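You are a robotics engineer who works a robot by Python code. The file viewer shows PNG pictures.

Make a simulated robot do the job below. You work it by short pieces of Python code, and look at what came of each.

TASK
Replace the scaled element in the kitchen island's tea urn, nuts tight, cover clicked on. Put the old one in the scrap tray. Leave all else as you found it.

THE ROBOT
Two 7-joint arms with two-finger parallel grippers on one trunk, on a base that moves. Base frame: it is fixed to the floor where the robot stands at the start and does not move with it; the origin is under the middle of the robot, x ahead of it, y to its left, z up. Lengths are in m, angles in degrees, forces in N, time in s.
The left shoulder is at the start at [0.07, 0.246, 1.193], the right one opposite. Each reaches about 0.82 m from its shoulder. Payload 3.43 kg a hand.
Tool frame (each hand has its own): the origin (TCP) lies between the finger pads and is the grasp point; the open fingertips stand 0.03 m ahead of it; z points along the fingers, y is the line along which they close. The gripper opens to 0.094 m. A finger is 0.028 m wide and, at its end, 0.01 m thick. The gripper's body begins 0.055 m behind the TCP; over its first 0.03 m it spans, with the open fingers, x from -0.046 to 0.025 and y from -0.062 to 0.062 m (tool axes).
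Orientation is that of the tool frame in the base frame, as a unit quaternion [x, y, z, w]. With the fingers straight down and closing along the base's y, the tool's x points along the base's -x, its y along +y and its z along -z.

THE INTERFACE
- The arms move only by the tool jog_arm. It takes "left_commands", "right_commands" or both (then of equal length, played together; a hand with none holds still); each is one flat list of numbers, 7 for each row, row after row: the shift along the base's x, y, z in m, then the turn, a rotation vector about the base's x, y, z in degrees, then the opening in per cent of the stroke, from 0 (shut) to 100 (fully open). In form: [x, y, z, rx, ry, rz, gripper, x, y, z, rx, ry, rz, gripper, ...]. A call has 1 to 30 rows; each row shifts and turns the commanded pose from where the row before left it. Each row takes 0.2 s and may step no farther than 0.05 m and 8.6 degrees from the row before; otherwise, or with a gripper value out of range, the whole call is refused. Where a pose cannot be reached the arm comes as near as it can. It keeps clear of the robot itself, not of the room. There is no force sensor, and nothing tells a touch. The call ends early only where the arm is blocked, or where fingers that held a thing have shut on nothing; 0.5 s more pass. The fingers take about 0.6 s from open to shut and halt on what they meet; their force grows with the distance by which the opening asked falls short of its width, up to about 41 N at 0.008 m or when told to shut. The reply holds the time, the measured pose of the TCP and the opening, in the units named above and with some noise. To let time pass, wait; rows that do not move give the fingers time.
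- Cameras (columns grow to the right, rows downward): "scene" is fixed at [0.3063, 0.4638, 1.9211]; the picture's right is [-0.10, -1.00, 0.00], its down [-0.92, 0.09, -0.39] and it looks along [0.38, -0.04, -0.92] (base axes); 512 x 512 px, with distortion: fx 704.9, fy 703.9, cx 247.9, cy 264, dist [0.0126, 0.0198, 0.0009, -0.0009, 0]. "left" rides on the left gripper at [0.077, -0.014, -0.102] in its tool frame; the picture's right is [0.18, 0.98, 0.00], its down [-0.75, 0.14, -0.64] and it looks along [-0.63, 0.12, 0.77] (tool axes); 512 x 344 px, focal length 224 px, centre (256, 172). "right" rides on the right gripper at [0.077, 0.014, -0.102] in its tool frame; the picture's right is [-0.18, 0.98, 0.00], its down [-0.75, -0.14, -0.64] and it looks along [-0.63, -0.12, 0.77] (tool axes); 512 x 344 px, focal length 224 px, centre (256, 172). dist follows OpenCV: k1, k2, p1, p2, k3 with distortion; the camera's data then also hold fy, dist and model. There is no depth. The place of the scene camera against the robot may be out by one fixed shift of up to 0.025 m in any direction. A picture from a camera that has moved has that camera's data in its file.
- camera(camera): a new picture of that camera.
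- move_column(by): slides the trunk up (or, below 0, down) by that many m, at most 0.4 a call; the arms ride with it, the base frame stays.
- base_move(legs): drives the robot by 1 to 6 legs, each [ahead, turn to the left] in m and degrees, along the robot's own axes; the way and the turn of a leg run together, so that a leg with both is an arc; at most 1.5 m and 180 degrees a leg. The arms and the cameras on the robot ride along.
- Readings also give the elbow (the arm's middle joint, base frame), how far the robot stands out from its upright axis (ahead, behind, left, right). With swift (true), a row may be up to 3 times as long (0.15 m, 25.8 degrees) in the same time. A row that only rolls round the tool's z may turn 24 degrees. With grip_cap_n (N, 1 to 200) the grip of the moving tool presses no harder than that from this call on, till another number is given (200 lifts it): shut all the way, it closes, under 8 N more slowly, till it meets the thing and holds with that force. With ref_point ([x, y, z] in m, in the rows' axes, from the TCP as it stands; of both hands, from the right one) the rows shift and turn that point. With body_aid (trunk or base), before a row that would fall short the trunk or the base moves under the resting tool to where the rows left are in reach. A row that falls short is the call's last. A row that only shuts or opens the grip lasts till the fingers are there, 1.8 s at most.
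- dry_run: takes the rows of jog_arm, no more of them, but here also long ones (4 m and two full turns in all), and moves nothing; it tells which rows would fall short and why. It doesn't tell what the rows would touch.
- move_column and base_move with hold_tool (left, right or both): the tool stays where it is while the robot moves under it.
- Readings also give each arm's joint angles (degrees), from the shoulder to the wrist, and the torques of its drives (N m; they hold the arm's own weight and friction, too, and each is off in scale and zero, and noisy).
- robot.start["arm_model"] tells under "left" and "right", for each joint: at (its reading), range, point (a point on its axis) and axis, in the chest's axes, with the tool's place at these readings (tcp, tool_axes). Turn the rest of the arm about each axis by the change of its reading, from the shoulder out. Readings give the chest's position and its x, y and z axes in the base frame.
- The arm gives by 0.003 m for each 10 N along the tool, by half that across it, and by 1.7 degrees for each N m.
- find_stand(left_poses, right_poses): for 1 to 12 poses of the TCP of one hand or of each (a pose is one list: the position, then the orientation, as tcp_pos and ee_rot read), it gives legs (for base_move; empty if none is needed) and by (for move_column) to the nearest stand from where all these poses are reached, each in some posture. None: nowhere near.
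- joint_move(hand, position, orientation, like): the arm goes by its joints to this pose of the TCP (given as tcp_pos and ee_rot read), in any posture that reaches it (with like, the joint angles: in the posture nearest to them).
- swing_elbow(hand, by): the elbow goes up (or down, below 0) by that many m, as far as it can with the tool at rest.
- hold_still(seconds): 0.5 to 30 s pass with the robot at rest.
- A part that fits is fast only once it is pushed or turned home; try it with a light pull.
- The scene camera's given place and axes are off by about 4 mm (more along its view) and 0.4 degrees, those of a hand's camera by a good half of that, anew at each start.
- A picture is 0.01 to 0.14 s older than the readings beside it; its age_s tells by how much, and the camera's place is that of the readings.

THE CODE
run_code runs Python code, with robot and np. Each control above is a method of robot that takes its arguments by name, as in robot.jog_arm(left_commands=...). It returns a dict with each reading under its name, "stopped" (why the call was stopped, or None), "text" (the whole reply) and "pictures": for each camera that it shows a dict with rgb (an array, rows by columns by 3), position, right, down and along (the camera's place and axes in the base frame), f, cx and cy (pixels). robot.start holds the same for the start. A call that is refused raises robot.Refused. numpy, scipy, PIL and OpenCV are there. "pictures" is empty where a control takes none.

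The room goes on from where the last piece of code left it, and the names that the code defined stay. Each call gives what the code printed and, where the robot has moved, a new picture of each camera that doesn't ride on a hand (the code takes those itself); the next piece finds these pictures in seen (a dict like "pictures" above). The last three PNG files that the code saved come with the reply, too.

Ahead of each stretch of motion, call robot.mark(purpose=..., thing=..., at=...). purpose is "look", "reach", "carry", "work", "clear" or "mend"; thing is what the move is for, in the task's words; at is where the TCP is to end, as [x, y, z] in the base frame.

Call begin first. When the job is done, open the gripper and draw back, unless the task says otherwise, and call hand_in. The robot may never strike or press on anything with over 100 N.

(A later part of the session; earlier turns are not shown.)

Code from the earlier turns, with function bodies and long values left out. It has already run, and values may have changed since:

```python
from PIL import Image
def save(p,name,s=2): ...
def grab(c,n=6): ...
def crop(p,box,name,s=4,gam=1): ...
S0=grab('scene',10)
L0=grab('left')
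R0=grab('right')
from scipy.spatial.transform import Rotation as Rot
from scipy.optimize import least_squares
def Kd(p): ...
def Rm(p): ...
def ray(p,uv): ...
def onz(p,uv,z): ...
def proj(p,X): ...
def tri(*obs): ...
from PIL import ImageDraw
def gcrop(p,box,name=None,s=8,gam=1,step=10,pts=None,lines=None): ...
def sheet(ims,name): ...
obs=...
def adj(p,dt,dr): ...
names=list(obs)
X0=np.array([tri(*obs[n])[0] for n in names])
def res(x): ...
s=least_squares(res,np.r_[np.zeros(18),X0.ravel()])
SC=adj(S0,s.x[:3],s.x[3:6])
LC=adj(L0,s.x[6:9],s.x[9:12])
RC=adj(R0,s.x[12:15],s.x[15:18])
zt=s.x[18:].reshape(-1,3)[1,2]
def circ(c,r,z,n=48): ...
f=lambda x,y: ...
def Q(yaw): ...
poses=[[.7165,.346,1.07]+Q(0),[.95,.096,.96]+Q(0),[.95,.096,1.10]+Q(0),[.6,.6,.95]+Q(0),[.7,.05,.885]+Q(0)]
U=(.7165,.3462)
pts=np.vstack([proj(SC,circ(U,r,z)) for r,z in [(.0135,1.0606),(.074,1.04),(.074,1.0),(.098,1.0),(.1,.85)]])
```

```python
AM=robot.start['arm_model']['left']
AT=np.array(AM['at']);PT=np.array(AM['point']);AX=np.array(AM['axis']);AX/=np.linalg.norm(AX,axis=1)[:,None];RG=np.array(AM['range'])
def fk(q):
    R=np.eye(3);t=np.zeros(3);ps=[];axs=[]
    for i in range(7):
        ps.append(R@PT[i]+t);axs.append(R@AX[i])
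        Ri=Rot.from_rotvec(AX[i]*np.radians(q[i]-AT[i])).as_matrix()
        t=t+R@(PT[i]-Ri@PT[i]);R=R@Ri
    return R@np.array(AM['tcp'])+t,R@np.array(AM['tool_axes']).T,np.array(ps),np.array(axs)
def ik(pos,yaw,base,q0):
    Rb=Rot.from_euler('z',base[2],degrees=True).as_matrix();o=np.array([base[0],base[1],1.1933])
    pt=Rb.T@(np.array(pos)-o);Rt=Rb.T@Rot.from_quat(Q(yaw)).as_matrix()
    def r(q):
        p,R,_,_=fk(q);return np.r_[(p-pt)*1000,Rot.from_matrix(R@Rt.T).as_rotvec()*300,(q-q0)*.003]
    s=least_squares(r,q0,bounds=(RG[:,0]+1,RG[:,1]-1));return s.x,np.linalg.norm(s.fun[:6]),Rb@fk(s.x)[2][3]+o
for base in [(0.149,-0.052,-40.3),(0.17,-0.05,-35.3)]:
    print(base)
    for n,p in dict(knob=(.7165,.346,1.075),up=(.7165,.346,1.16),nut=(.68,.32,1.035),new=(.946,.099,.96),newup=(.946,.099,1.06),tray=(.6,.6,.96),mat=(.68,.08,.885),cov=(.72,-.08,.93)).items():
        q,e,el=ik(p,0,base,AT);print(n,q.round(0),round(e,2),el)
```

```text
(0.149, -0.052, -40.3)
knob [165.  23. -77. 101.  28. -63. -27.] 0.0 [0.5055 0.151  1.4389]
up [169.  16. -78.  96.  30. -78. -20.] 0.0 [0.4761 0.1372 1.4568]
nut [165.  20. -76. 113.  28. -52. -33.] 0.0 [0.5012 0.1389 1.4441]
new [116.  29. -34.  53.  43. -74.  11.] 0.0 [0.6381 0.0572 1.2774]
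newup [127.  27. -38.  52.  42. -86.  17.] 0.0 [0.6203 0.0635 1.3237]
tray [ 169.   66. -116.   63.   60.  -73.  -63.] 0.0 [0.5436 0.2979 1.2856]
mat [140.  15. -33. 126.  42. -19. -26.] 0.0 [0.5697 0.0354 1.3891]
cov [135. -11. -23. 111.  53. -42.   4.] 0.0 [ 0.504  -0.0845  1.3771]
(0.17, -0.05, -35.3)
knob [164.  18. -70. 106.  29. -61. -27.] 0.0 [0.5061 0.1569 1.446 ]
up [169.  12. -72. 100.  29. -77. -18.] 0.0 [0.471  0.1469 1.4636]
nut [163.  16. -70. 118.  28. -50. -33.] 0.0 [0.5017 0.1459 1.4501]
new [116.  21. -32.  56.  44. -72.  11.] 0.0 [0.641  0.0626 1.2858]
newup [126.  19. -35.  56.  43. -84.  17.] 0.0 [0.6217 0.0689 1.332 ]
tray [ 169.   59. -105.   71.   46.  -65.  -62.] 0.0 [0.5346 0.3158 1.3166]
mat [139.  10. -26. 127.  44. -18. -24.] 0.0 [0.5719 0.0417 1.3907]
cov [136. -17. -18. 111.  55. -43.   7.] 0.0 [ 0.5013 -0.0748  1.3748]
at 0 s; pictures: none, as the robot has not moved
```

```python
robot.mark(purpose='reach',thing="tea urn's cover",at=[0.735,0.025,1.143])
r=robot.base_move(legs=[[0.165,-38]])
print(r['text'])
L1=grab('left');R1=grab('right');S1=grab('scene')
print({k:v for k,v in S1.items() if k!='rgb'})
save(L1,'left.png');save(R1,'right.png')
```

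```text
time: 2.6
left_tcp_pos: [0.7389, 0.0241, 1.1418]
left_ee_rot: [0.326, 0.945, 0.0, 0.0]
left_opening: 0.0939
left_joint angles: [165.1, -6.1, -33.9, 110.0, 35.2, -72.5, -19.2]
left_joint torques: [14.44, -4.07, -2.39, -8.65, -0.07, -0.07, -0.05]
left_elbow: [0.4318, 0.0237, 1.4665]
right_tcp_pos: [0.4466, -0.2626, 1.2106]
right_ee_rot: [0.327, 0.945, 0.0, 0.0]
right_opening: 0.0939
right_joint angles: [169.7, 1.0, 47.3, 101.7, 16.2, -85.7, 74.3]
right_joint torques: [8.84, 6.19, 1.85, -8.17, 0.04, -0.11, 0.04]
right_elbow: [0.1264, -0.3206, 1.4736]
trunk travel left (down, up): [-0.773, 0.067]
robot x, y, heading: [0.1548, -0.0516, -38.2]
stands out: [0.465, 0.272, 0.483, 0.315]
chest position: [0.1564, -0.0531, 1.1928]
chest axes: [[0.7872, -0.6167, -0.0009], [0.6167, 0.7872, 0.0003], [0.0005, -0.0008, 1.0]]
{'position': array([0.3063, 0.4638, 1.9211]), 'right': array([-0.0962, -0.9954,  0.    ]), 'down': array([-0.9181,  0.0887, -0.3863]), 'along': array([ 0.3845, -0.0372, -0.9224]), 'f': 704.9, 'cx': 247.9, 'cy': 264.0, 'fy': 703.9, 'dist': array([ 0.0126,  0.0198,  0.0009, -0.0009,  0.    ]), 'model': 'radial', 'age_s': 0.022}
at 3 s; pictures: scene, left.png, right.png
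```

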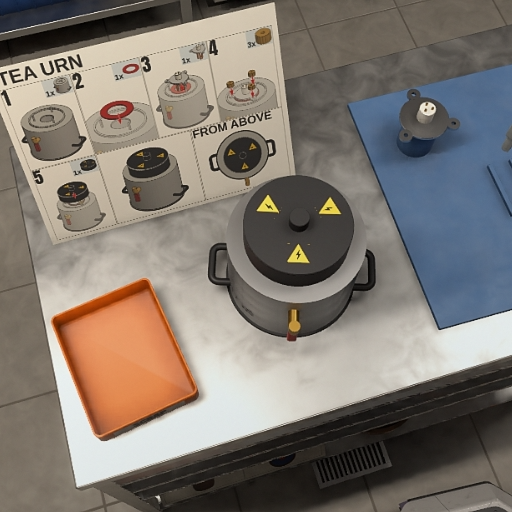

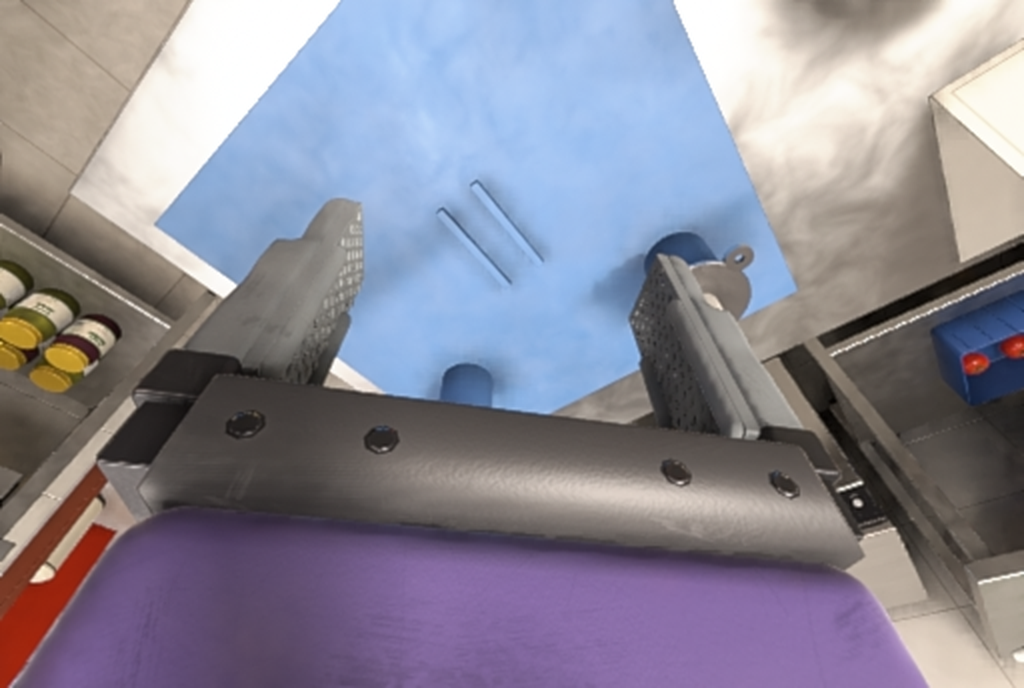

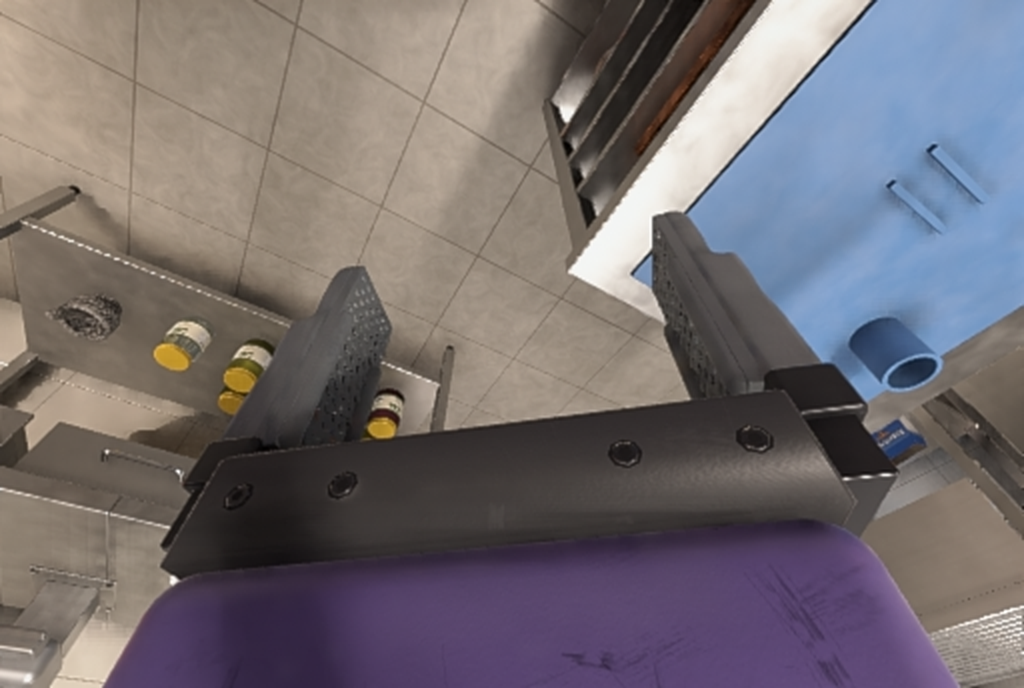

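```python
for i in range(4):
    p=robot.camera(camera='left')['pictures']['left'];print(p['position'],p['along'],p['age_s'])
print(L1['position'])
D=dict(zip(names,s.x[18:].reshape(-1,3)))
P3=[D[k] for k in ['rib1n','rib1f','rib2f','rib2n']]+[onz(SC,(348,104),.852)]+[onz(SC,f(235,167),.926)]
sheet([gcrop(L1,(205,80,285,150),s=8,pts=proj(L1,P3)),gcrop(L1,(315,100,410,170),s=8,pts=proj(L1,P3))],'a.png')
sheet([gcrop(R1,(430,60,510,130),s=8,pts=proj(R1,P3)),gcrop(S1,(335,80,470,165),s=8)],'b.png')
```

```text
[0.6708 0.0595 1.2448] [ 0.5703 -0.2969 -0.7658] 0.029
[0.6708 0.0595 1.2448] [ 0.5703 -0.2969 -0.7658] 0.029
[0.6708 0.0595 1.2448] [ 0.5703 -0.2969 -0.7658] 0.029
[0.6708 0.0595 1.2448] [ 0.5703 -0.2969 -0.7658] 0.029
[0.6708 0.0595 1.2448]
at 3 s; pictures: a.png, b.png
```

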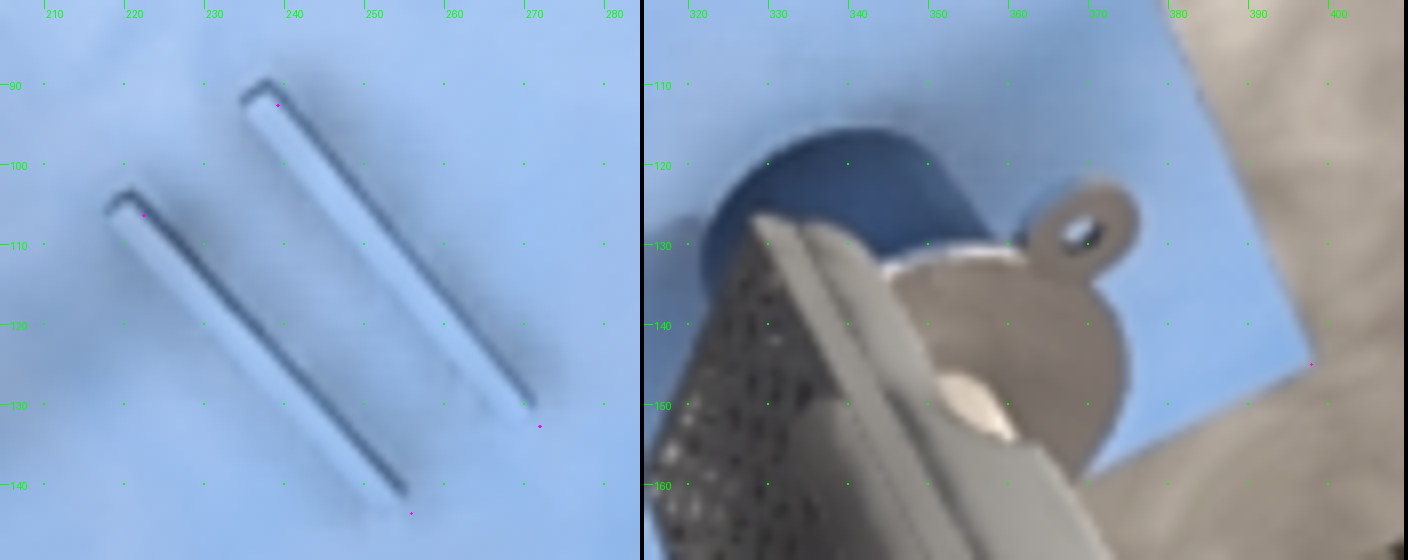

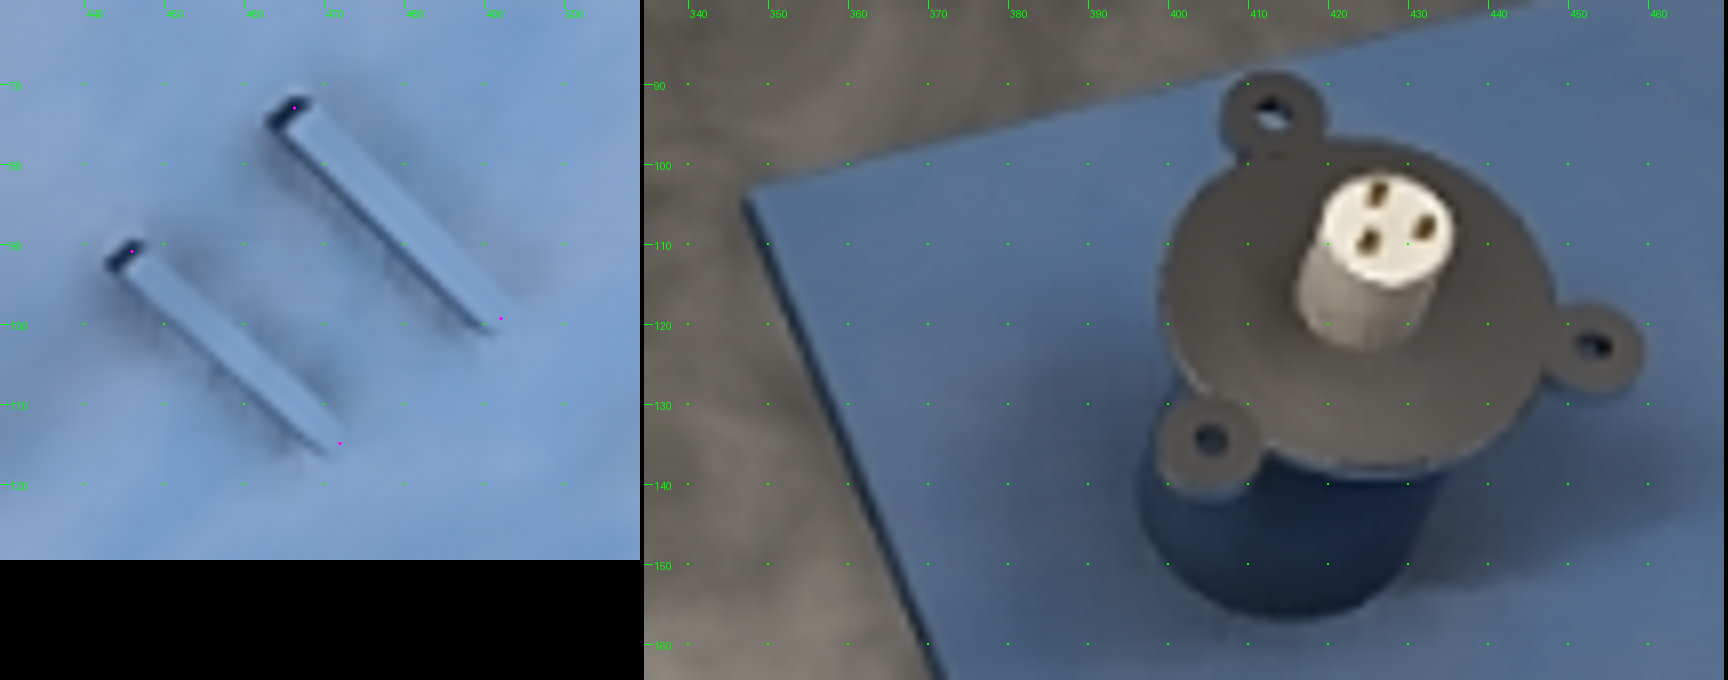

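```python
CMD=dict(p=np.array([0.7392,0.0238,1.1425]),yaw=-38.1,g=100.)
LOG=[]
def yaw_of(q):
    R=Rot.from_quat(q)*Rot.from_quat([0,1,0,0]).inv();return R.as_euler('zyx',degrees=True)
def rec(r,show=True):
    global LAST;LAST=r
    e=np.array(r['left_tcp_pos'])-CMD['p']
    LOG.append(dict(p=CMD['p'].copy(),yaw=CMD['yaw'],g=CMD['g'],r={k:v for k,v in r.items() if k not in('pictures','text')}))
    if show:print('t',r['time'],'stop',r['stopped'],'cmd',CMD['p'],round(CMD['yaw'],1),'err mm',(e*1000).round(1),'ypr',yaw_of(r['left_ee_rot']).round(1),'open',r['left_opening'],'\n   q',r['left_joint angles'],'tau',r['left_joint torques'])
    return r
def play(W,cap=None,show=True,dry=False):
    # W: rows of absolute x,y,z,yaw,grip
    W=np.array(W,float);prev=np.r_[CMD['p'],CMD['yaw']];rows=[]
    for w in W:
        d=w[:4]-prev;prev=w[:4];rows.append([float(round(x,7)) for x in (d[0],d[1],d[2],0,0,d[3],w[4])])
    if dry: return robot.dry_run(left_commands=sum(rows[:30],[]))['text']
    for i in range(0,len(rows),30):
        kw=dict(grip_cap_n=cap) if cap else {}
        r=robot.jog_arm(left_commands=sum(rows[i:i+30],[]),**kw)
        w=W[min(i+29,len(W)-1)];CMD['p']=w[:3].copy();CMD['yaw']=w[3];CMD['g']=w[4]
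        rec(r,show)
        if r['stopped']:print(r['text']);raise RuntimeError('stopped')
    return r
def path(pts,yaw=None,g=None,v=.04,w=8.,rnd=.03,yspan=(0,1),gspan=(0,1),nmin=2):
    # smooth path through the points, corners rounded, eased at both ends
    P=[CMD['p']]+[np.array(p,float) for p in pts];C=[P[0]]
    for i in range(1,len(P)-1):
        a,b,c=P[i-1],P[i],P[i+1];la,lc=np.linalg.norm(a-b),np.linalg.norm(c-b)
        A=b+(a-b)/la*min(rnd,la*.45);B=b+(c-b)/lc*min(rnd,lc*.45)
        C+=[(1-t)**2*A+2*t*(1-t)*b+t*t*B for t in np.linspace(0,1,12)]
    C=np.array(C+[P[-1]]);sl=np.r_[0,np.cumsum(np.linalg.norm(np.diff(C,axis=0),axis=1))]+np.arange(len(C))*1e-12
    y0=CMD['yaw'];y1=y0 if yaw is None else yaw;g0=CMD['g'];g1=g0 if g is None else g
    n=nmin
    while True:
        k=np.arange(n);sp=np.minimum(1,np.minimum(k+1,n-k)/2.6);S=np.cumsum(sp)/sp.sum()
        Y=y0+(y1-y0)*np.clip((S-yspan[0])/(yspan[1]-yspan[0]),0,1)
        if np.diff(np.r_[0,S]).max()*sl[-1]<=v and np.abs(np.diff(np.r_[y0,Y])).max()<=w:break
        n+=1
    G=g0+(g1-g0)*np.clip((S-gspan[0])/(gspan[1]-gspan[0]),0,1)
    return np.c_[np.array([np.interp(S*sl[-1],sl,C[:,j]) for j in range(3)]).T,Y,G]
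def go(pts,cap=None,dry=False,show=True,**k): return play(path(pts,**k),cap=cap,dry=dry,show=show)
def grip(g,cap=None,n=1,show=True): return play([np.r_[CMD['p'],CMD['yaw'],g]]*n,cap=cap,show=show)
tgt=[.7165,.3462,1.115]
W=path([[.722,.25,1.14],tgt],yaw=-20,g=55)
print(play(W,dry=True))
robot.mark(purpose='reach',thing="tea urn's cover",at=[.7165,.3462,1.073])
play(W)
L2=grab('left',3);S2=grab('scene',3)
gcrop(L2,(0,0,512,344),'left.png',s=3,gam=.7,step=50,pts=np.vstack([proj(L2,circ(U,r,z)) for r,z in [(.014,1.0606),(.014,1.04),(.075,1.04),(.1,.995)]]))
```

```text
every row is in reach
t 5.5 stop None cmd [0.7165 0.3462 1.115 ] -20.0 err mm [-0.8  1.8  1.4] ypr [-20.    0.2  -0.2] open 0.0511 
   q [154.1, 15.6, -80.1, 99.7, 46.7, -74.4, -53.3] tau [7.7, -12.8, -3.74, -8.45, -0.08, 0.08, -0.06]
at 6 s; pictures: scene, left.png
```

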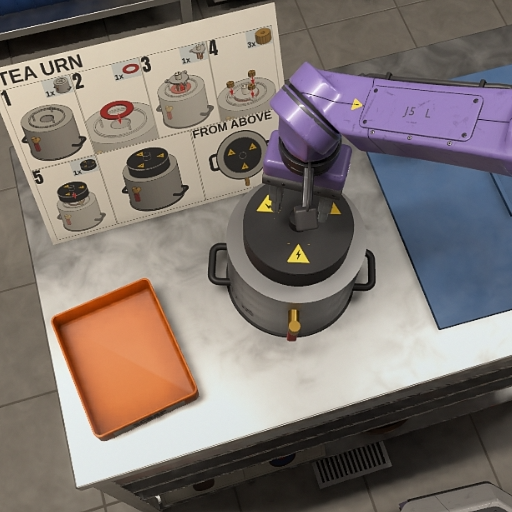

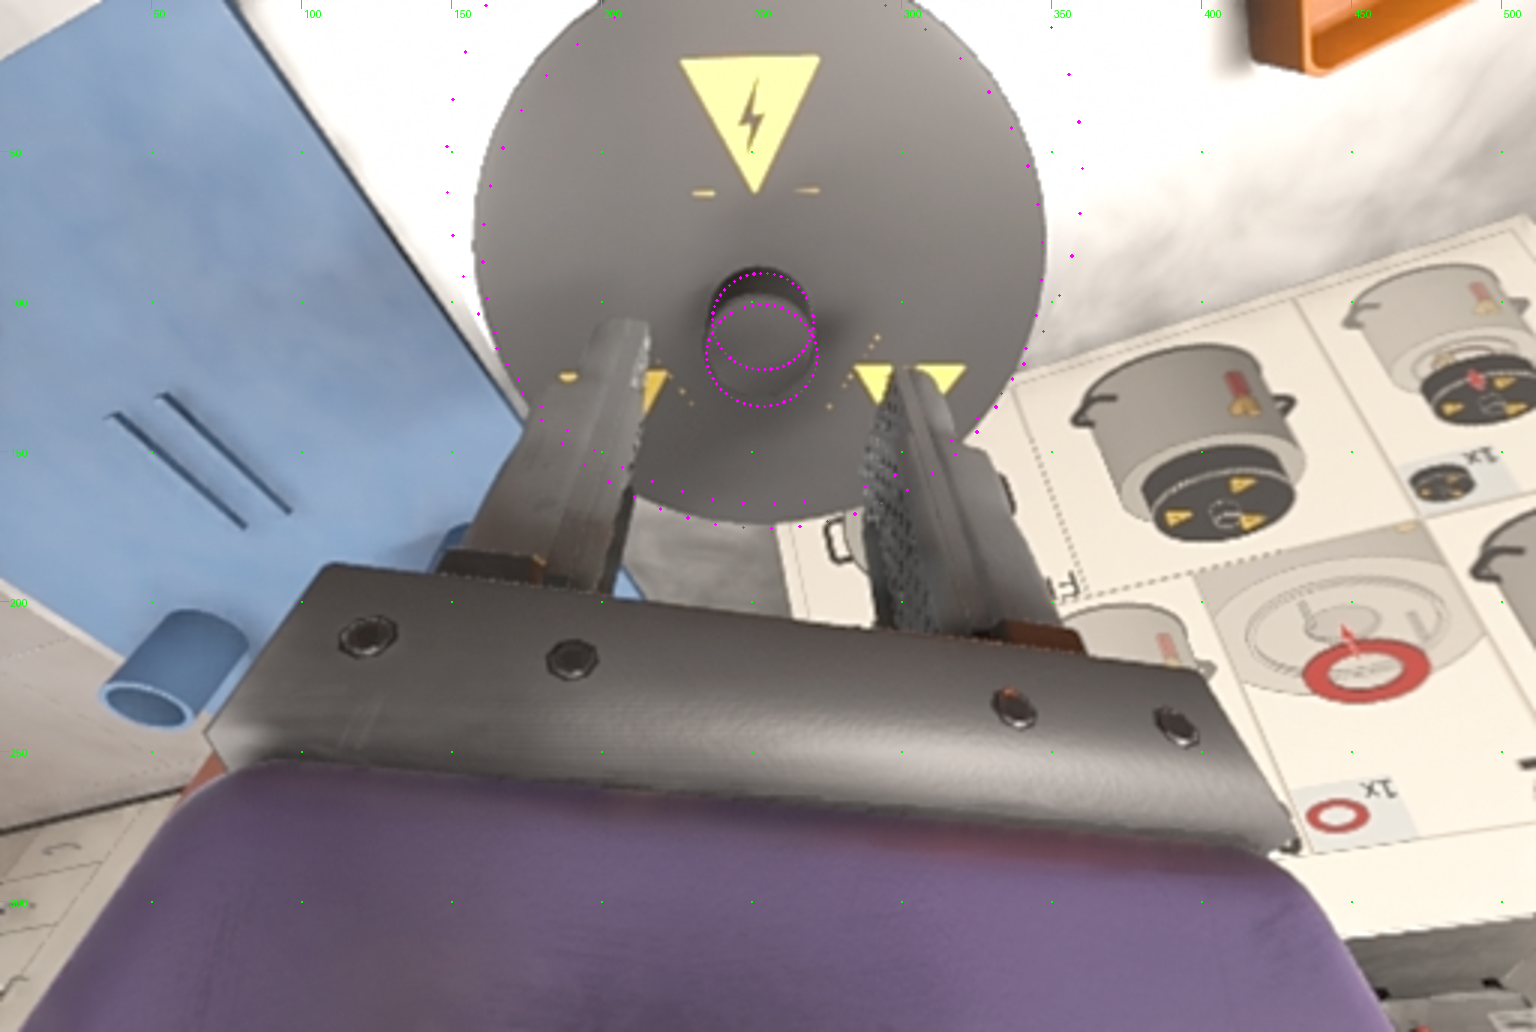

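```python
sheet([gcrop(L2,(190,10,330,140),s=8,gam=.8)],'a.png')
sheet([gcrop(S1,(250,185,350,270),s=8,gam=.7),gcrop(S2,(255,160,350,245),s=8,gam=.6)],'b.png')
sheet([gcrop(L2,(25,120,110,185),s=8),gcrop(L2,(405,0,500,40),s=8),gcrop(S1,(135,265,165,295),s=8)],'c.png')
print(L2['position'],LAST['left_tcp_pos'],LAST['chest position'],LAST['chest axes'])
```

```text
[0.6396 0.3616 1.2173] [0.7157, 0.348, 1.1164] [0.1547, -0.0534, 1.1934] [[0.7871, -0.6169, 0.0], [0.6169, 0.7871, -0.0003], [0.0002, 0.0002, 1.0]]
at 6 s; pictures: a.png, b.png, c.png
```

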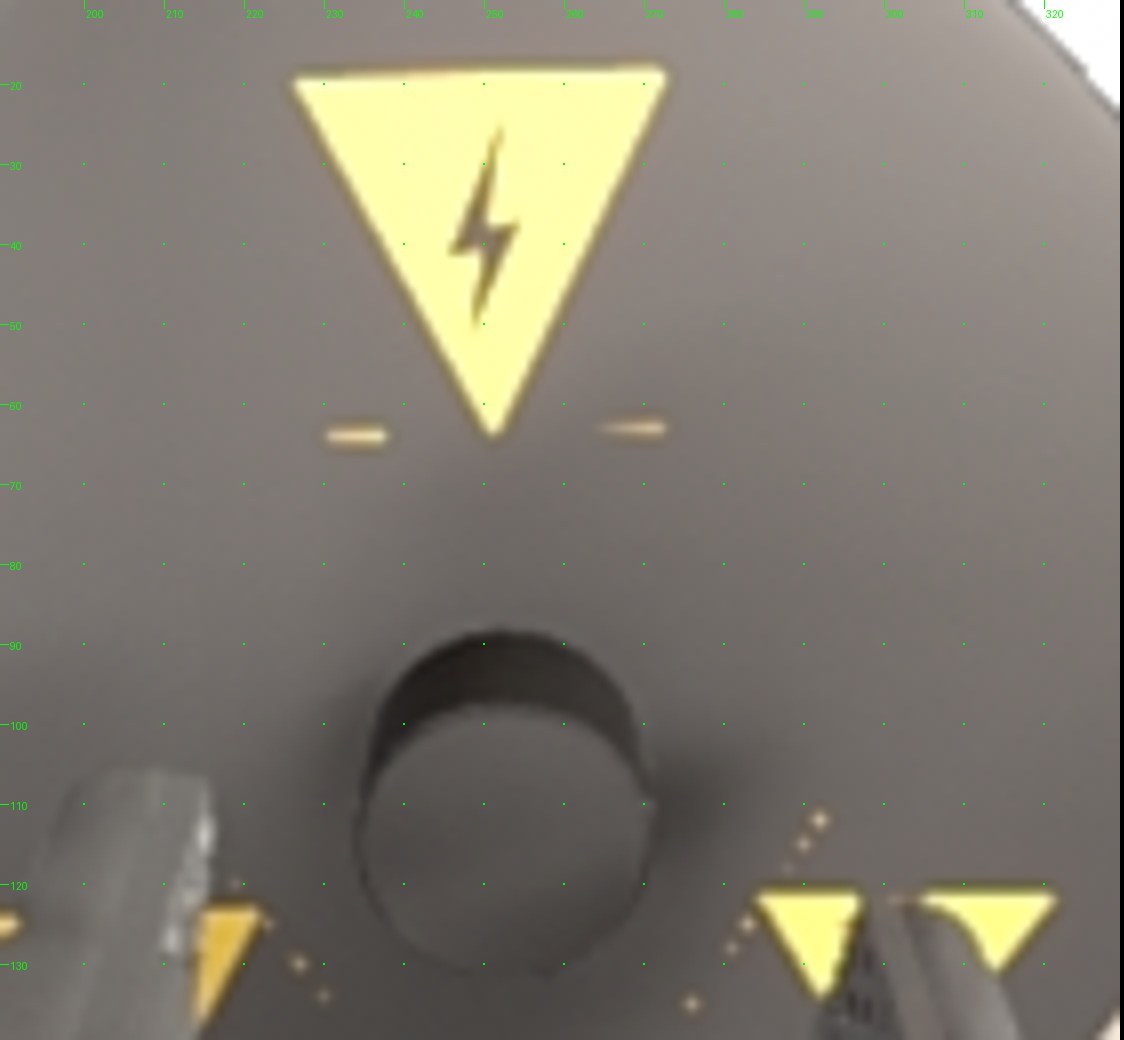

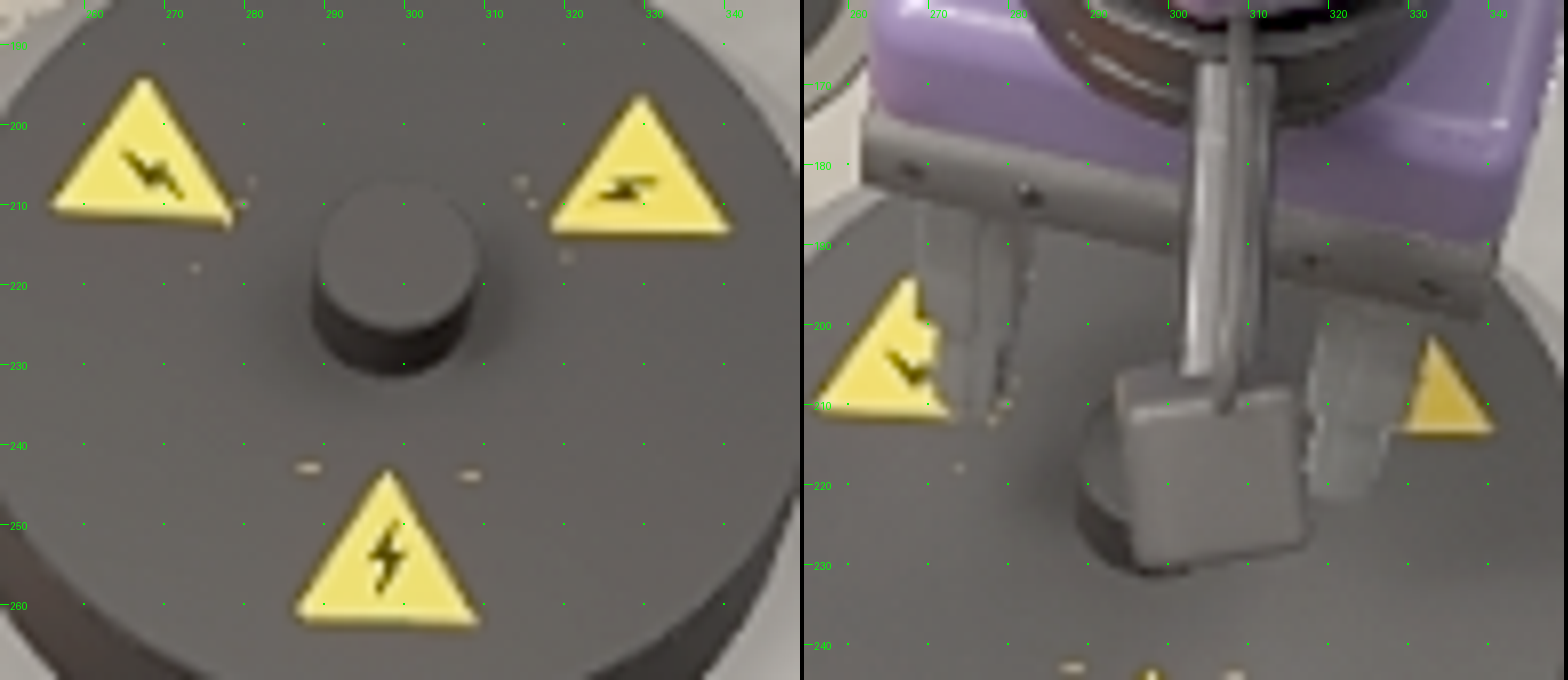

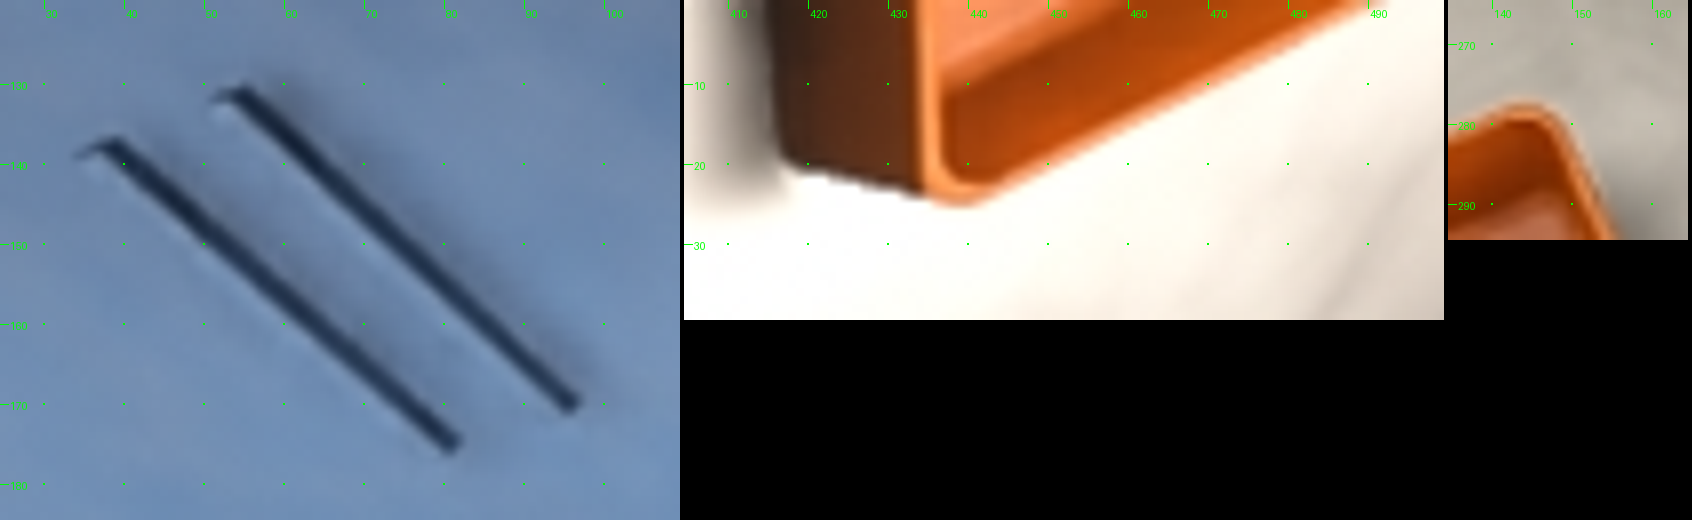

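```python
sheet([gcrop(L1,(c[0]-15,c[1]-15,c[0]+15,c[1]+15),s=10,gam=.7,step=5) for c in [(122,212),(190,219),(338,236),(392,242)]],'a.png')
sheet([gcrop(L0,(130,90,200,170),s=8,gam=.6),gcrop(L0,(305,115,375,195),s=8,gam=.6)],'b.png')
```

```text
at 6 s; pictures: a.png, b.png
```

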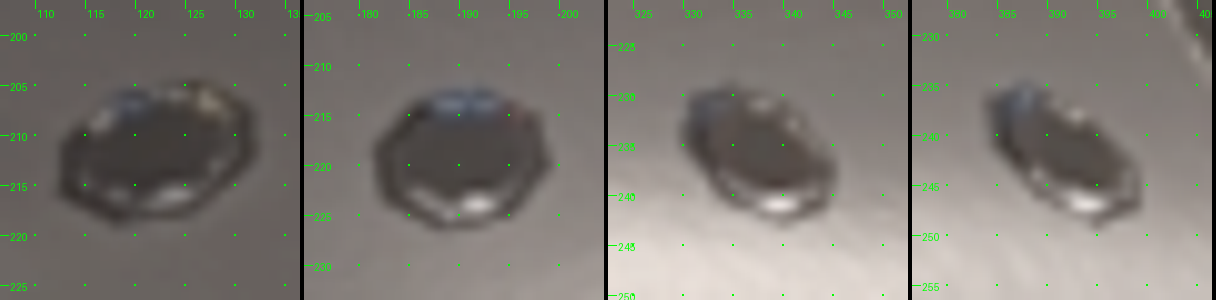

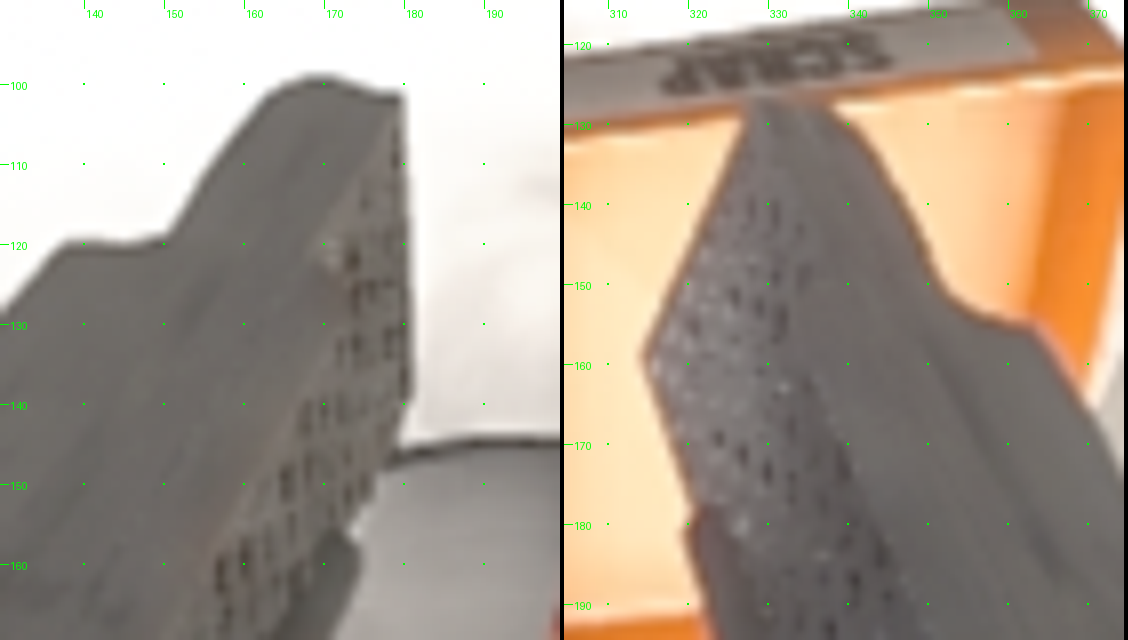

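```python
def toolR(yaw): return Rot.from_quat(Q(yaw)).as_matrix()
MT={'left':np.array([.077,-.014,-.102]),'right':np.array([.077,.014,-.102])}
def orth(M):
    u,s,vt=np.linalg.svd(M);return u@vt
R0t=toolR(0)
print(R0t.T@(L0['position']-robot.start['left_tcp_pos']),toolR(-20).T@(L2['position']-LAST['left_tcp_pos']),toolR(-38.1).T@(L1['position']-np.array([0.7389, 0.0241, 1.1418])))
MR={'left':orth(np.array([[.1831,.9831,0],[-.7535,.14,-.6423],[-.6314,.118,.7665]]).T),'right':orth(np.array([[-.1831,.9831,0],[-.7535,-.14,-.6423],[-.6314,-.118,.7665]]).T)}
PIC=dict(S=('scene',S1),L0=('left',L0),L1=('left',L1),L2=('left',L2),R0=('right',R0),R1=('right',R1))
OBS={'matc':dict(S=(439.3,327.6),L0=(85.8,124.4),R0=(318.3,146.2)),
 'matf':dict(S=(347.5,103),L1=(398.3,144.7)),
 'tabc':dict(S=(76.3,487.2),L0=(405.8,83.6)),
 'tap':dict(S=(294.2,325.6),L0=(198.7,182.1),R0=(469.4,159)),
 'rib1n':dict(L0=(33.3,184.2),R0=(266,206.3),L1=(236.5,91.8),R1=(466.8,74.2),L2=(52.3,131.9)),
 'rib1f':dict(S=(489.5,164.2),L1=(269.6,131.6),L2=(94.5,171.6)),
 'rib2f':dict(S=(511.3,158.3),L1=(253.3,142.8),L2=(79,176.8)),
 'rib2n':dict(L0=(16.2,184.2),R0=(253.3,209.5),L1=(219.3,105.5),R1=(446.3,92.3),L2=(35.5,138.7)),
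 't1':dict(S=(286,262),R0=(478.5,208.3),L2=(273.3,17.5)),
 't2':dict(S=(309.7,262.8),R0=(460.3,208.2),L2=(225.6,19)),
 't3':dict(S=(298,243),R0=(460.5,219),L2=(251.2,65)),
 't4':dict(S=(255.5,210.9),L2=(322,121)),
 't5':dict(S=(278.9,211.9),L2=(283.3,121.2)),
 't6':dict(S=(317.8,213.5),L2=(222.6,122.5)),
 'knob':dict(S=(299.3,216.5),R0=(460.2,236.8),L2=(252.4,115.2)),
 'lug':dict(S=(413.1,93.4),L1=(369.5,128.6)),
 'trayc':dict(S=(146.5,278.8),L2=(436.6,23.2)),
}
TOOLCAM=dict(position=MT['left'],right=MR['left'][:,0],down=MR['left'][:,1],along=MR['left'][:,2],f=224.,cx=256.,cy=172.)
def hadj(p,side,m,dn=np.zeros(3)):
    Rt=Rm(p)@MR[side].T
    return adj(p,Rt@m[:3]+dn,Rt@m[3:])
EXTRA=[]
def BA():
    global SC,ML,D
    names=list(OBS);hp=[k for k in PIC if k!='S']
    X0=np.array([tri(*[(PIC[k][1],uv) for k,uv in OBS[n].items()])[0] for n in names])
    def res(x):
        m={'left':x[6:12],'right':x[12:18]};g=x[18:24];dn=x[24:24+3*len(hp)].reshape(-1,3);X=x[24+3*len(hp):].reshape(-1,3)
        cams={'S':adj(S1,x[:3],x[3:6])}
        for k,d in zip(hp,dn):cams[k]=hadj(PIC[k][1],PIC[k][0],m[PIC[k][0]],d)
        r=[]
        for k,c in cams.items():
            ii=[i for i,n in enumerate(names) if k in OBS[n]]
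            if ii:r+=list(((proj(c,X[ii])-np.array([OBS[names[i]][k] for i in ii]))/.5).ravel())
        r+=list(x[0:3]/.012)+list(x[3:6]/.005)+list(x[6:9]/.002)+list(x[9:12]/.004)+list(x[12:15]/.002)+list(x[15:18]/.004)+list(dn.ravel()/.001)
        tc=adj(TOOLCAM,x[6:9],x[9:12]);w,zt,sx,sz,sa,sb=g
        r+=list(((proj(tc,[[w,-.047,zt],[-w,-.047,zt],[w,.047,zt],[-w,.047,zt]])-np.array([(180,100.8),(181.2,139),(328,126.2),(314.3,159.2)]))/.6).ravel())+[(w-.0135)/.001,(zt-.03)/.0007]
        scr=np.array([[sx,-sa,sz],[sx,-sb,sz],[sx,sb,sz],[sx,sa,sz]])
        r+=list(((proj(tc,scr)-np.array([(122.3,211.8),(190.3,219.5),(337.7,235.8),(391.6,241.8)]))/.6).ravel())+[(sx-.021)/.005]
        r+=list(((proj(cams['S'],scr@toolR(-20).T+np.array([.7157,.348,1.1164])+dn[hp.index('L2')])-np.array([(332.7,195.3),(318,192),(282.8,184),(268,180.5)]))/.6).ravel())
        D=dict(zip(names,X))
        r+=[(D['matc'][2]-D['tabc'][2]-.004)/.001,(D['matc'][2]-D['matf'][2])/.0003]+[(D['t1'][2]-D['t%d'%i][2])/.0003 for i in range(2,7)]+[(D['rib1n'][2]-D[b][2])/.0005 for b in['rib1f','rib2f','rib2n']]+[(D['rib1n'][2]-D['matc'][2]-.006)/.002]
        for fn in EXTRA:r+=list(fn(D))
        return np.array(r)
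    s=least_squares(res,np.r_[np.zeros(18),.014,.03,.021,-.06,.04,.02,np.zeros(3*len(hp)),X0.ravel()],loss='soft_l1',f_scale=2,x_scale=.001)
    sd=np.sqrt(np.diag(np.linalg.inv(s.jac.T@s.jac)))
    print(s.x[:24].reshape(4,6),s.cost);print(sd[:24].reshape(4,6));print(dict(zip(hp,(1000*s.x[24:24+3*len(hp)].reshape(-1,3)).round(1))))
    D=dict(zip(names,s.x[24+3*len(hp):].reshape(-1,3)))
    for n,e in zip(names,sd[24+3*len(hp):].reshape(-1,3)):print(n,D[n],(e*1000).round(1))
    SC=adj(S1,s.x[:3],s.x[3:6]);ML=s.x[6:12]
BA()
L2c=hadj(L2,'left',ML)
```

```text
[ 0.0754 -0.0149 -0.1009] [ 0.0762 -0.0132 -0.1009] [ 0.0754 -0.0142 -0.103 ]
[[-0.0048 -0.0066 -0.0139 -0.0013  0.001  -0.0009]
 [-0.0025  0.0009  0.001  -0.0046 -0.0002 -0.0026]
 [ 0.0001  0.0003  0.002   0.0003  0.0043  0.002 ]
 [ 0.0135  0.0296  0.0229 -0.0624  0.039   0.0214]] 173.2502512998319
[[0.0026 0.0023 0.0028 0.0024 0.0027 0.0021]
 [0.0005 0.0003 0.0009 0.0017 0.0026 0.0018]
 [0.0015 0.0016 0.0018 0.0025 0.0031 0.0026]
 [0.0002 0.0007 0.0007 0.0009 0.0004 0.0003]]
{'L0': array([ 0.1, -0.3,  1.3]), 'L1': array([-0.1,  0.6, -0.3]), 'L2': array([ 0.3, -0.1, -0.3]), 'R0': array([-0.3,  0.4, -0.4]), 'R1': array([ 0.1, -0.4, -0.1])}
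matc [0.6034 0.1251 0.8524] [1.2 1.1 1.9]
matf [1.0355 0.2049 0.8525] [2.3 1.4 1.9]
tabc [0.4201 0.6907 0.8481] [1.3 1.9 2.1]
tap [0.588  0.3644 0.9848] [1.1 0.9 1.8]
rib1n [ 0.7846 -0.0338  0.8603] [1.4 1.1 1.8]
rib1f [ 0.8814 -0.0164  0.8602] [1.7 1.3 1.9]
rib2f [ 0.8891 -0.0565  0.8604] [1.7 1.4 1.9]
rib2n [ 0.7918 -0.0736  0.8604] [1.4 1.2 1.8]
t1 [0.6608 0.37   1.039 ] [0.9 0.8 1.6]
t2 [0.6565 0.3389 1.0389] [0.9 0.8 1.6]
t3 [0.687  0.3505 1.039 ] [1.  0.8 1.6]
t4 [0.7411 0.403  1.039 ] [1.2 1.  1.6]
t5 [0.7361 0.3703 1.039 ] [1.2 0.9 1.6]
t6 [0.7286 0.3178 1.039 ] [1.2 0.9 1.6]
knob [0.7164 0.3466 1.0596] [1.2 0.8 1.8]
lug [0.9691 0.1207 0.9534] [3.6 1.3 2.6]
trayc [0.7144 0.5731 0.8904] [1.4 1.6 2.5]
at 6 s; pictures: none, as the robot has not moved
```

```python
OBS['lug']['S']=(405.4,134.3)
BA()
L2c=hadj(L2,'left',ML)
from scipy.ndimage import map_coordinates,gaussian_filter
def edgepts(p,c,r,z,a0=0,a1=360,n=60,w=4,chan=None,sign=0):
    # strongest edge along the normal of a projected circle
    I=p['rgb'].astype(float);I=I.mean(2) if chan is None else I@np.array(chan,float);I=gaussian_filter(I,.6)
    a=np.radians(np.linspace(a0,a1,n,endpoint=False));f=lambda a,rr:proj(p,np.c_[c[0]+rr*np.cos(a),c[1]+rr*np.sin(a),np.full(len(a),z)])
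    uv=f(a,r);t=f(a+.01,r)-f(a-.01,r);N=np.c_[t[:,1],-t[:,0]];N/=np.linalg.norm(N,axis=1)[:,None];N*=np.sign(((f(a,r*1.05)-uv)*N).sum(1))[:,None]
    ts=np.arange(-w,w+.01,.1);out=[]
    for q,nn in zip(uv,N):
        if not(w<q[0]<I.shape[1]-w-1 and w<q[1]<I.shape[0]-w-1):continue
        v=map_coordinates(I,[q[1]+ts*nn[1],q[0]+ts*nn[0]],order=3);g=np.gradient(v);g=np.abs(g) if sign==0 else g*sign;k=g.argmax()
        if 0<k<len(ts)-1:out.append(q+ts[k]*nn)
    return np.array(out)
def fitc(p,uv,z,r=None):
    X=np.array([onz(p,q,z)[:2] for q in uv]);c0=X.mean(0)
    s=least_squares(lambda x:(np.linalg.norm(X-x[:2],axis=1)-(x[2] if r is None else r))*1000,np.r_[c0,np.linalg.norm(X-c0,axis=1).mean()],loss='soft_l1',f_scale=.2)
    return s.x,np.median(np.abs(s.fun)).round(2)
U=D['knob'][:2];zc=D['t1'][2]
for p in (SC,L2c):
    e=edgepts(p,U,.077,zc);print('cover top',fitc(p,e,zc))
e=edgepts(SC,U,.1,.995,60,300);
for z in [.99,.995,1.0]:print('urn top',z,fitc(SC,e,z))
e=edgepts(L2c,U,.014,zc+.02,w=3)
for z in [.018,.02,.022]:print('knob top',z,fitc(L2c,e,zc+z))
e=edgepts(L2c,U,.014,zc,90,250,w=3);print('knob base',fitc(L2c,e,zc))
```

```text
[[-0.0062 -0.0065 -0.0131 -0.0013 -0.0002 -0.0011]
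 [-0.0024  0.0009  0.0011 -0.0045 -0.0006 -0.0025]
 [ 0.0001  0.0002  0.0019  0.0002  0.0042  0.0019]
 [ 0.0135  0.0296  0.0229 -0.0624  0.039   0.0214]] 16.594575872087752
[[0.0026 0.0023 0.0028 0.0024 0.0027 0.0021]
 [0.0005 0.0003 0.0009 0.0017 0.0026 0.0018]
 [0.0015 0.0016 0.0017 0.0025 0.003  0.0026]
 [0.0002 0.0007 0.0007 0.0009 0.0004 0.0003]]
{'L0': array([-0. , -0.3,  1.4]), 'L1': array([-0.1,  0.6, -0.6]), 'L2': array([ 0.4, -0.2, -0.1]), 'R0': array([-0.3,  0.3, -0.4]), 'R1': array([ 0.1, -0.3, -0. ])}
matc [0.6036 0.1249 0.8525] [1.2 1.1 1.9]
matf [1.036  0.2047 0.8525] [2.2 1.4 1.9]
tabc [0.4201 0.6909 0.8481] [1.3 1.9 2.1]
tap [0.588  0.3643 0.9849] [1.1 0.9 1.8]
rib1n [ 0.7846 -0.0338  0.8607] [1.4 1.1 1.8]
rib1f [ 0.8815 -0.0166  0.8606] [1.7 1.3 1.9]
rib2f [ 0.8892 -0.0567  0.8607] [1.7 1.3 1.9]
rib2n [ 0.7918 -0.0735  0.8608] [1.4 1.2 1.8]
t1 [0.6609 0.3699 1.0391] [0.9 0.8 1.6]
t2 [0.6566 0.3388 1.039 ] [0.9 0.8 1.6]
t3 [0.6871 0.3504 1.0391] [1.  0.8 1.6]
t4 [0.7413 0.403  1.0391] [1.2 1.  1.6]
t5 [0.7363 0.3702 1.0391] [1.2 0.9 1.6]
t6 [0.7288 0.3177 1.0391] [1.2 0.9 1.6]
knob [0.7165 0.3465 1.0598] [1.2 0.8 1.8]
lug [0.9109 0.1386 0.9311] [2.  1.1 2.5]
trayc [0.7147 0.5733 0.8901] [1.4 1.6 2.5]
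cover top (array([0.717 , 0.3463, 0.0758]), np.float64(0.24))
cover top (array([0.7167, 0.3468, 0.0759]), np.float64(0.1))
urn top 0.99 (array([0.7191, 0.3458, 0.1008]), np.float64(0.1))
urn top 0.995 (array([0.7168, 0.3464, 0.1002]), np.float64(0.1))
urn top 1.0 (array([0.7145, 0.347 , 0.0997]), np.float64(0.1))
knob top 0.018 (array([0.7178, 0.3468, 0.0139]), np.float64(0.23))
knob top 0.02 (array([0.7169, 0.347 , 0.0137]), np.float64(0.23))
knob top 0.022 (array([0.7159, 0.3472, 0.0136]), np.float64(0.22))
knob base (array([0.7175, 0.3466, 0.014 ]), np.float64(0.04))
at 6 s; pictures: none, as the robot has not moved
```

```python
CMD['p']=np.array([.7168,.348,1.1155]);LOG[-1]['p']=CMD['p'].copy()
U=np.array([.7167,.3466]);ZU=.995;ZMAT=.8525
def hand(n=2):
    # hand picture, placed by the commanded pose and the calibrated mount
    p=grab('left',n);p['given']=p['position'].copy();R=toolR(CMD['yaw']);p['tcp']=CMD['p'].copy();p['yaw']=CMD['yaw']
    p['Rgiven']=Rm(p)
    p['position']=CMD['p']+R@MT['left'];p['right'],p['down'],p['along']=(R@MR['left']).T
    p['dgiven']=p['given']-p['position']
    return hadj(p,'left',ML)
RB=Rot.from_euler('z',-38.1,degrees=True).as_matrix()
def force(r,r0):
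    q=np.array(r['left_joint angles']);p,R,ps,axs=fk(q);J=np.cross(axs,p-ps)
    d=np.array(r['left_joint torques'])-np.array(r0['left_joint torques']);w=1/np.array([.15,.15,.1,.1,.04,.04,.04])
    return (RB@np.linalg.lstsq(J*w[:,None],d*w,rcond=None)[0]).round(1)   # force that the hand puts on the thing
robot.mark(purpose='reach',thing="tea urn's cover",at=[*U,1.072])
r0=go([[*U,1.072]],g=45,v=.02)
La=hand()
r1=grip(0,n=1)
Lb=hand();print(La['dgiven'],Lb['dgiven'],force(r1,r0))
for p in(La,Lb):print(fitc(p,edgepts(p,U,.076,zc),zc))
gcrop(Lb,(0,0,512,344),'left.png',s=2,gam=.7,step=50,pts=np.vstack([proj(Lb,circ(U,r,z)) for r,z in [(.014,1.059),(.014,1.039),(.076,1.039)]]))
S3=grab('scene',3)
```

```text
t 7.1 stop None cmd [0.7167 0.3466 1.072 ] -20.0 err mm [ 0.9 -1.6  3. ] ypr [-20.1   0.   -0. ] open 0.0412 
   q [152.4, 18.5, -77.4, 102.5, 46.0, -66.6, -57.0] tau [8.57, -11.35, -3.35, -6.88, -0.07, 0.05, -0.1]
t 7.7 stop None cmd [0.7167 0.3466 1.072 ] -20.0 err mm [-0.6 -0.6  2.9] ypr [-20.   -0.2   0.2] open 0.0267 
   q [152.4, 18.4, -77.4, 102.5, 46.0, -66.4, -57.1] tau [8.18, -10.67, -2.59, -5.1, -0.04, -0.71, -0.08]
[ 0.0003 -0.0017  0.0015] [ 0.0006 -0.0009  0.0023] [-2.9 -3.6 -1.2]
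(array([0.7163, 0.3483, 0.0755]), np.float64(0.19))
(array([0.7159, 0.347 , 0.0755]), np.float64(0.36))
at 8 s; pictures: scene, left.png
```

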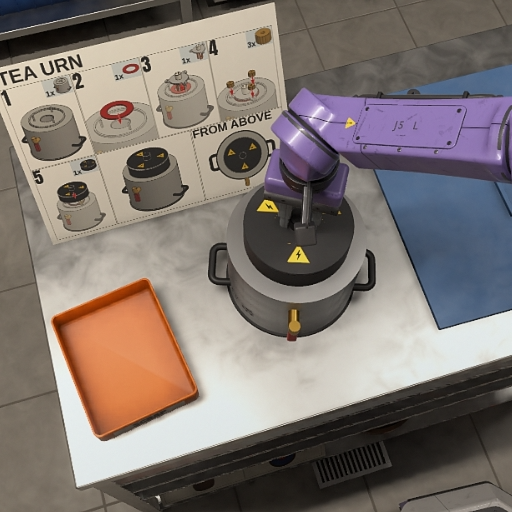

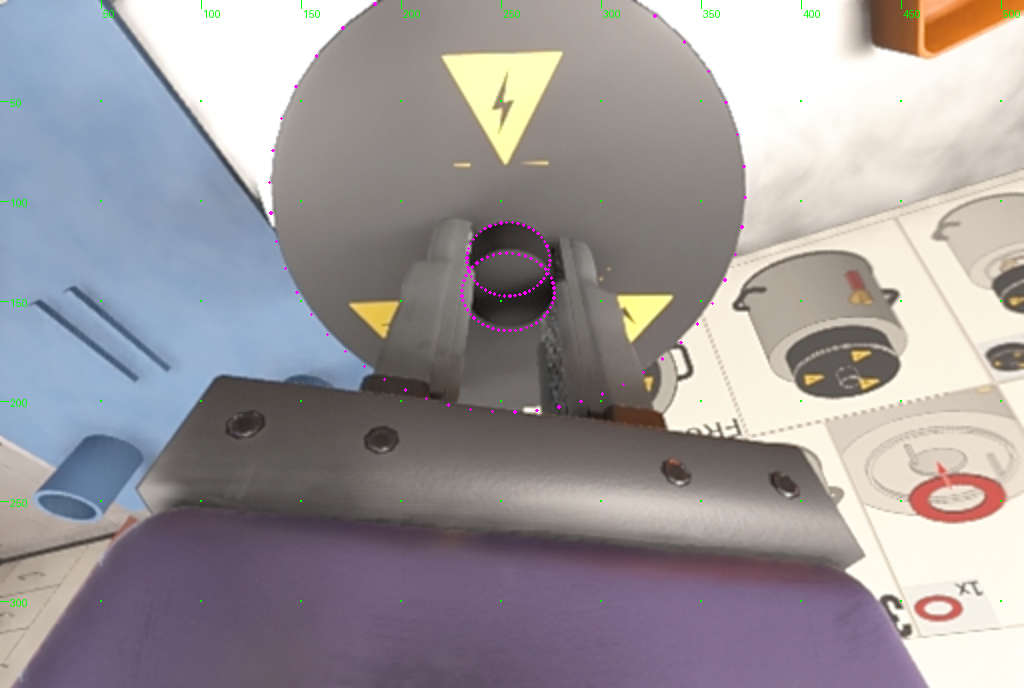

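```python
COVER_GRIP=dict(p=CMD['p'].copy(),r=r1,pic=Lb)
CH=np.array([.1555,-.0532,1.1932])
def fkw(r):
    p,R,_,_=fk(np.array(r['left_joint angles']));return RB@p+CH,RB@R
robot.mark(purpose='work',thing="tea urn's cover",at=[*U,1.086])
r2=go([[*U,1.086]],v=.004)
print(force(r2,r0))
for l in LOG:print(l['p'],((fkw(l['r'])[0]-l['p'])*1000).round(1),((np.array(l['r']['left_tcp_pos'])-l['p'])*1000).round(1))
Lc=hand();S4=grab('scene',3)
sheet([gcrop(p,(195,160,390,355),s=4,gam=.7,step=20) for p in(S3,S4)],'a.png')
save(Lc,'left.png')
```

```text
t 9.5 stop None cmd [0.7167 0.3466 1.086 ] -20.0 err mm [ 0.5 -1.1 -0.9] ypr [-20.   0.  -0.] open 0.0267 
   q [153.2, 17.5, -78.1, 101.9, 45.7, -68.5, -55.8] tau [8.06, -14.64, -4.14, -8.59, -0.06, -0.1, -0.02]
[-0.5 -0.9  7.4]
[0.7168 0.348  1.1155] [ 0.1 -0.5  1. ] [-1.1  0.   0.9]
[0.7167 0.3466 1.072 ] [ 0.1 -1.5  2. ] [ 0.9 -1.6  3. ]
[0.7167 0.3466 1.072 ] [ 0.8 -1.3  2.6] [-0.6 -0.6  2.9]
[0.7167 0.3466 1.086 ] [ 0.3 -0.9  0.7] [ 0.5 -1.1 -0.9]
at 9 s; pictures: scene, a.png, left.png
```

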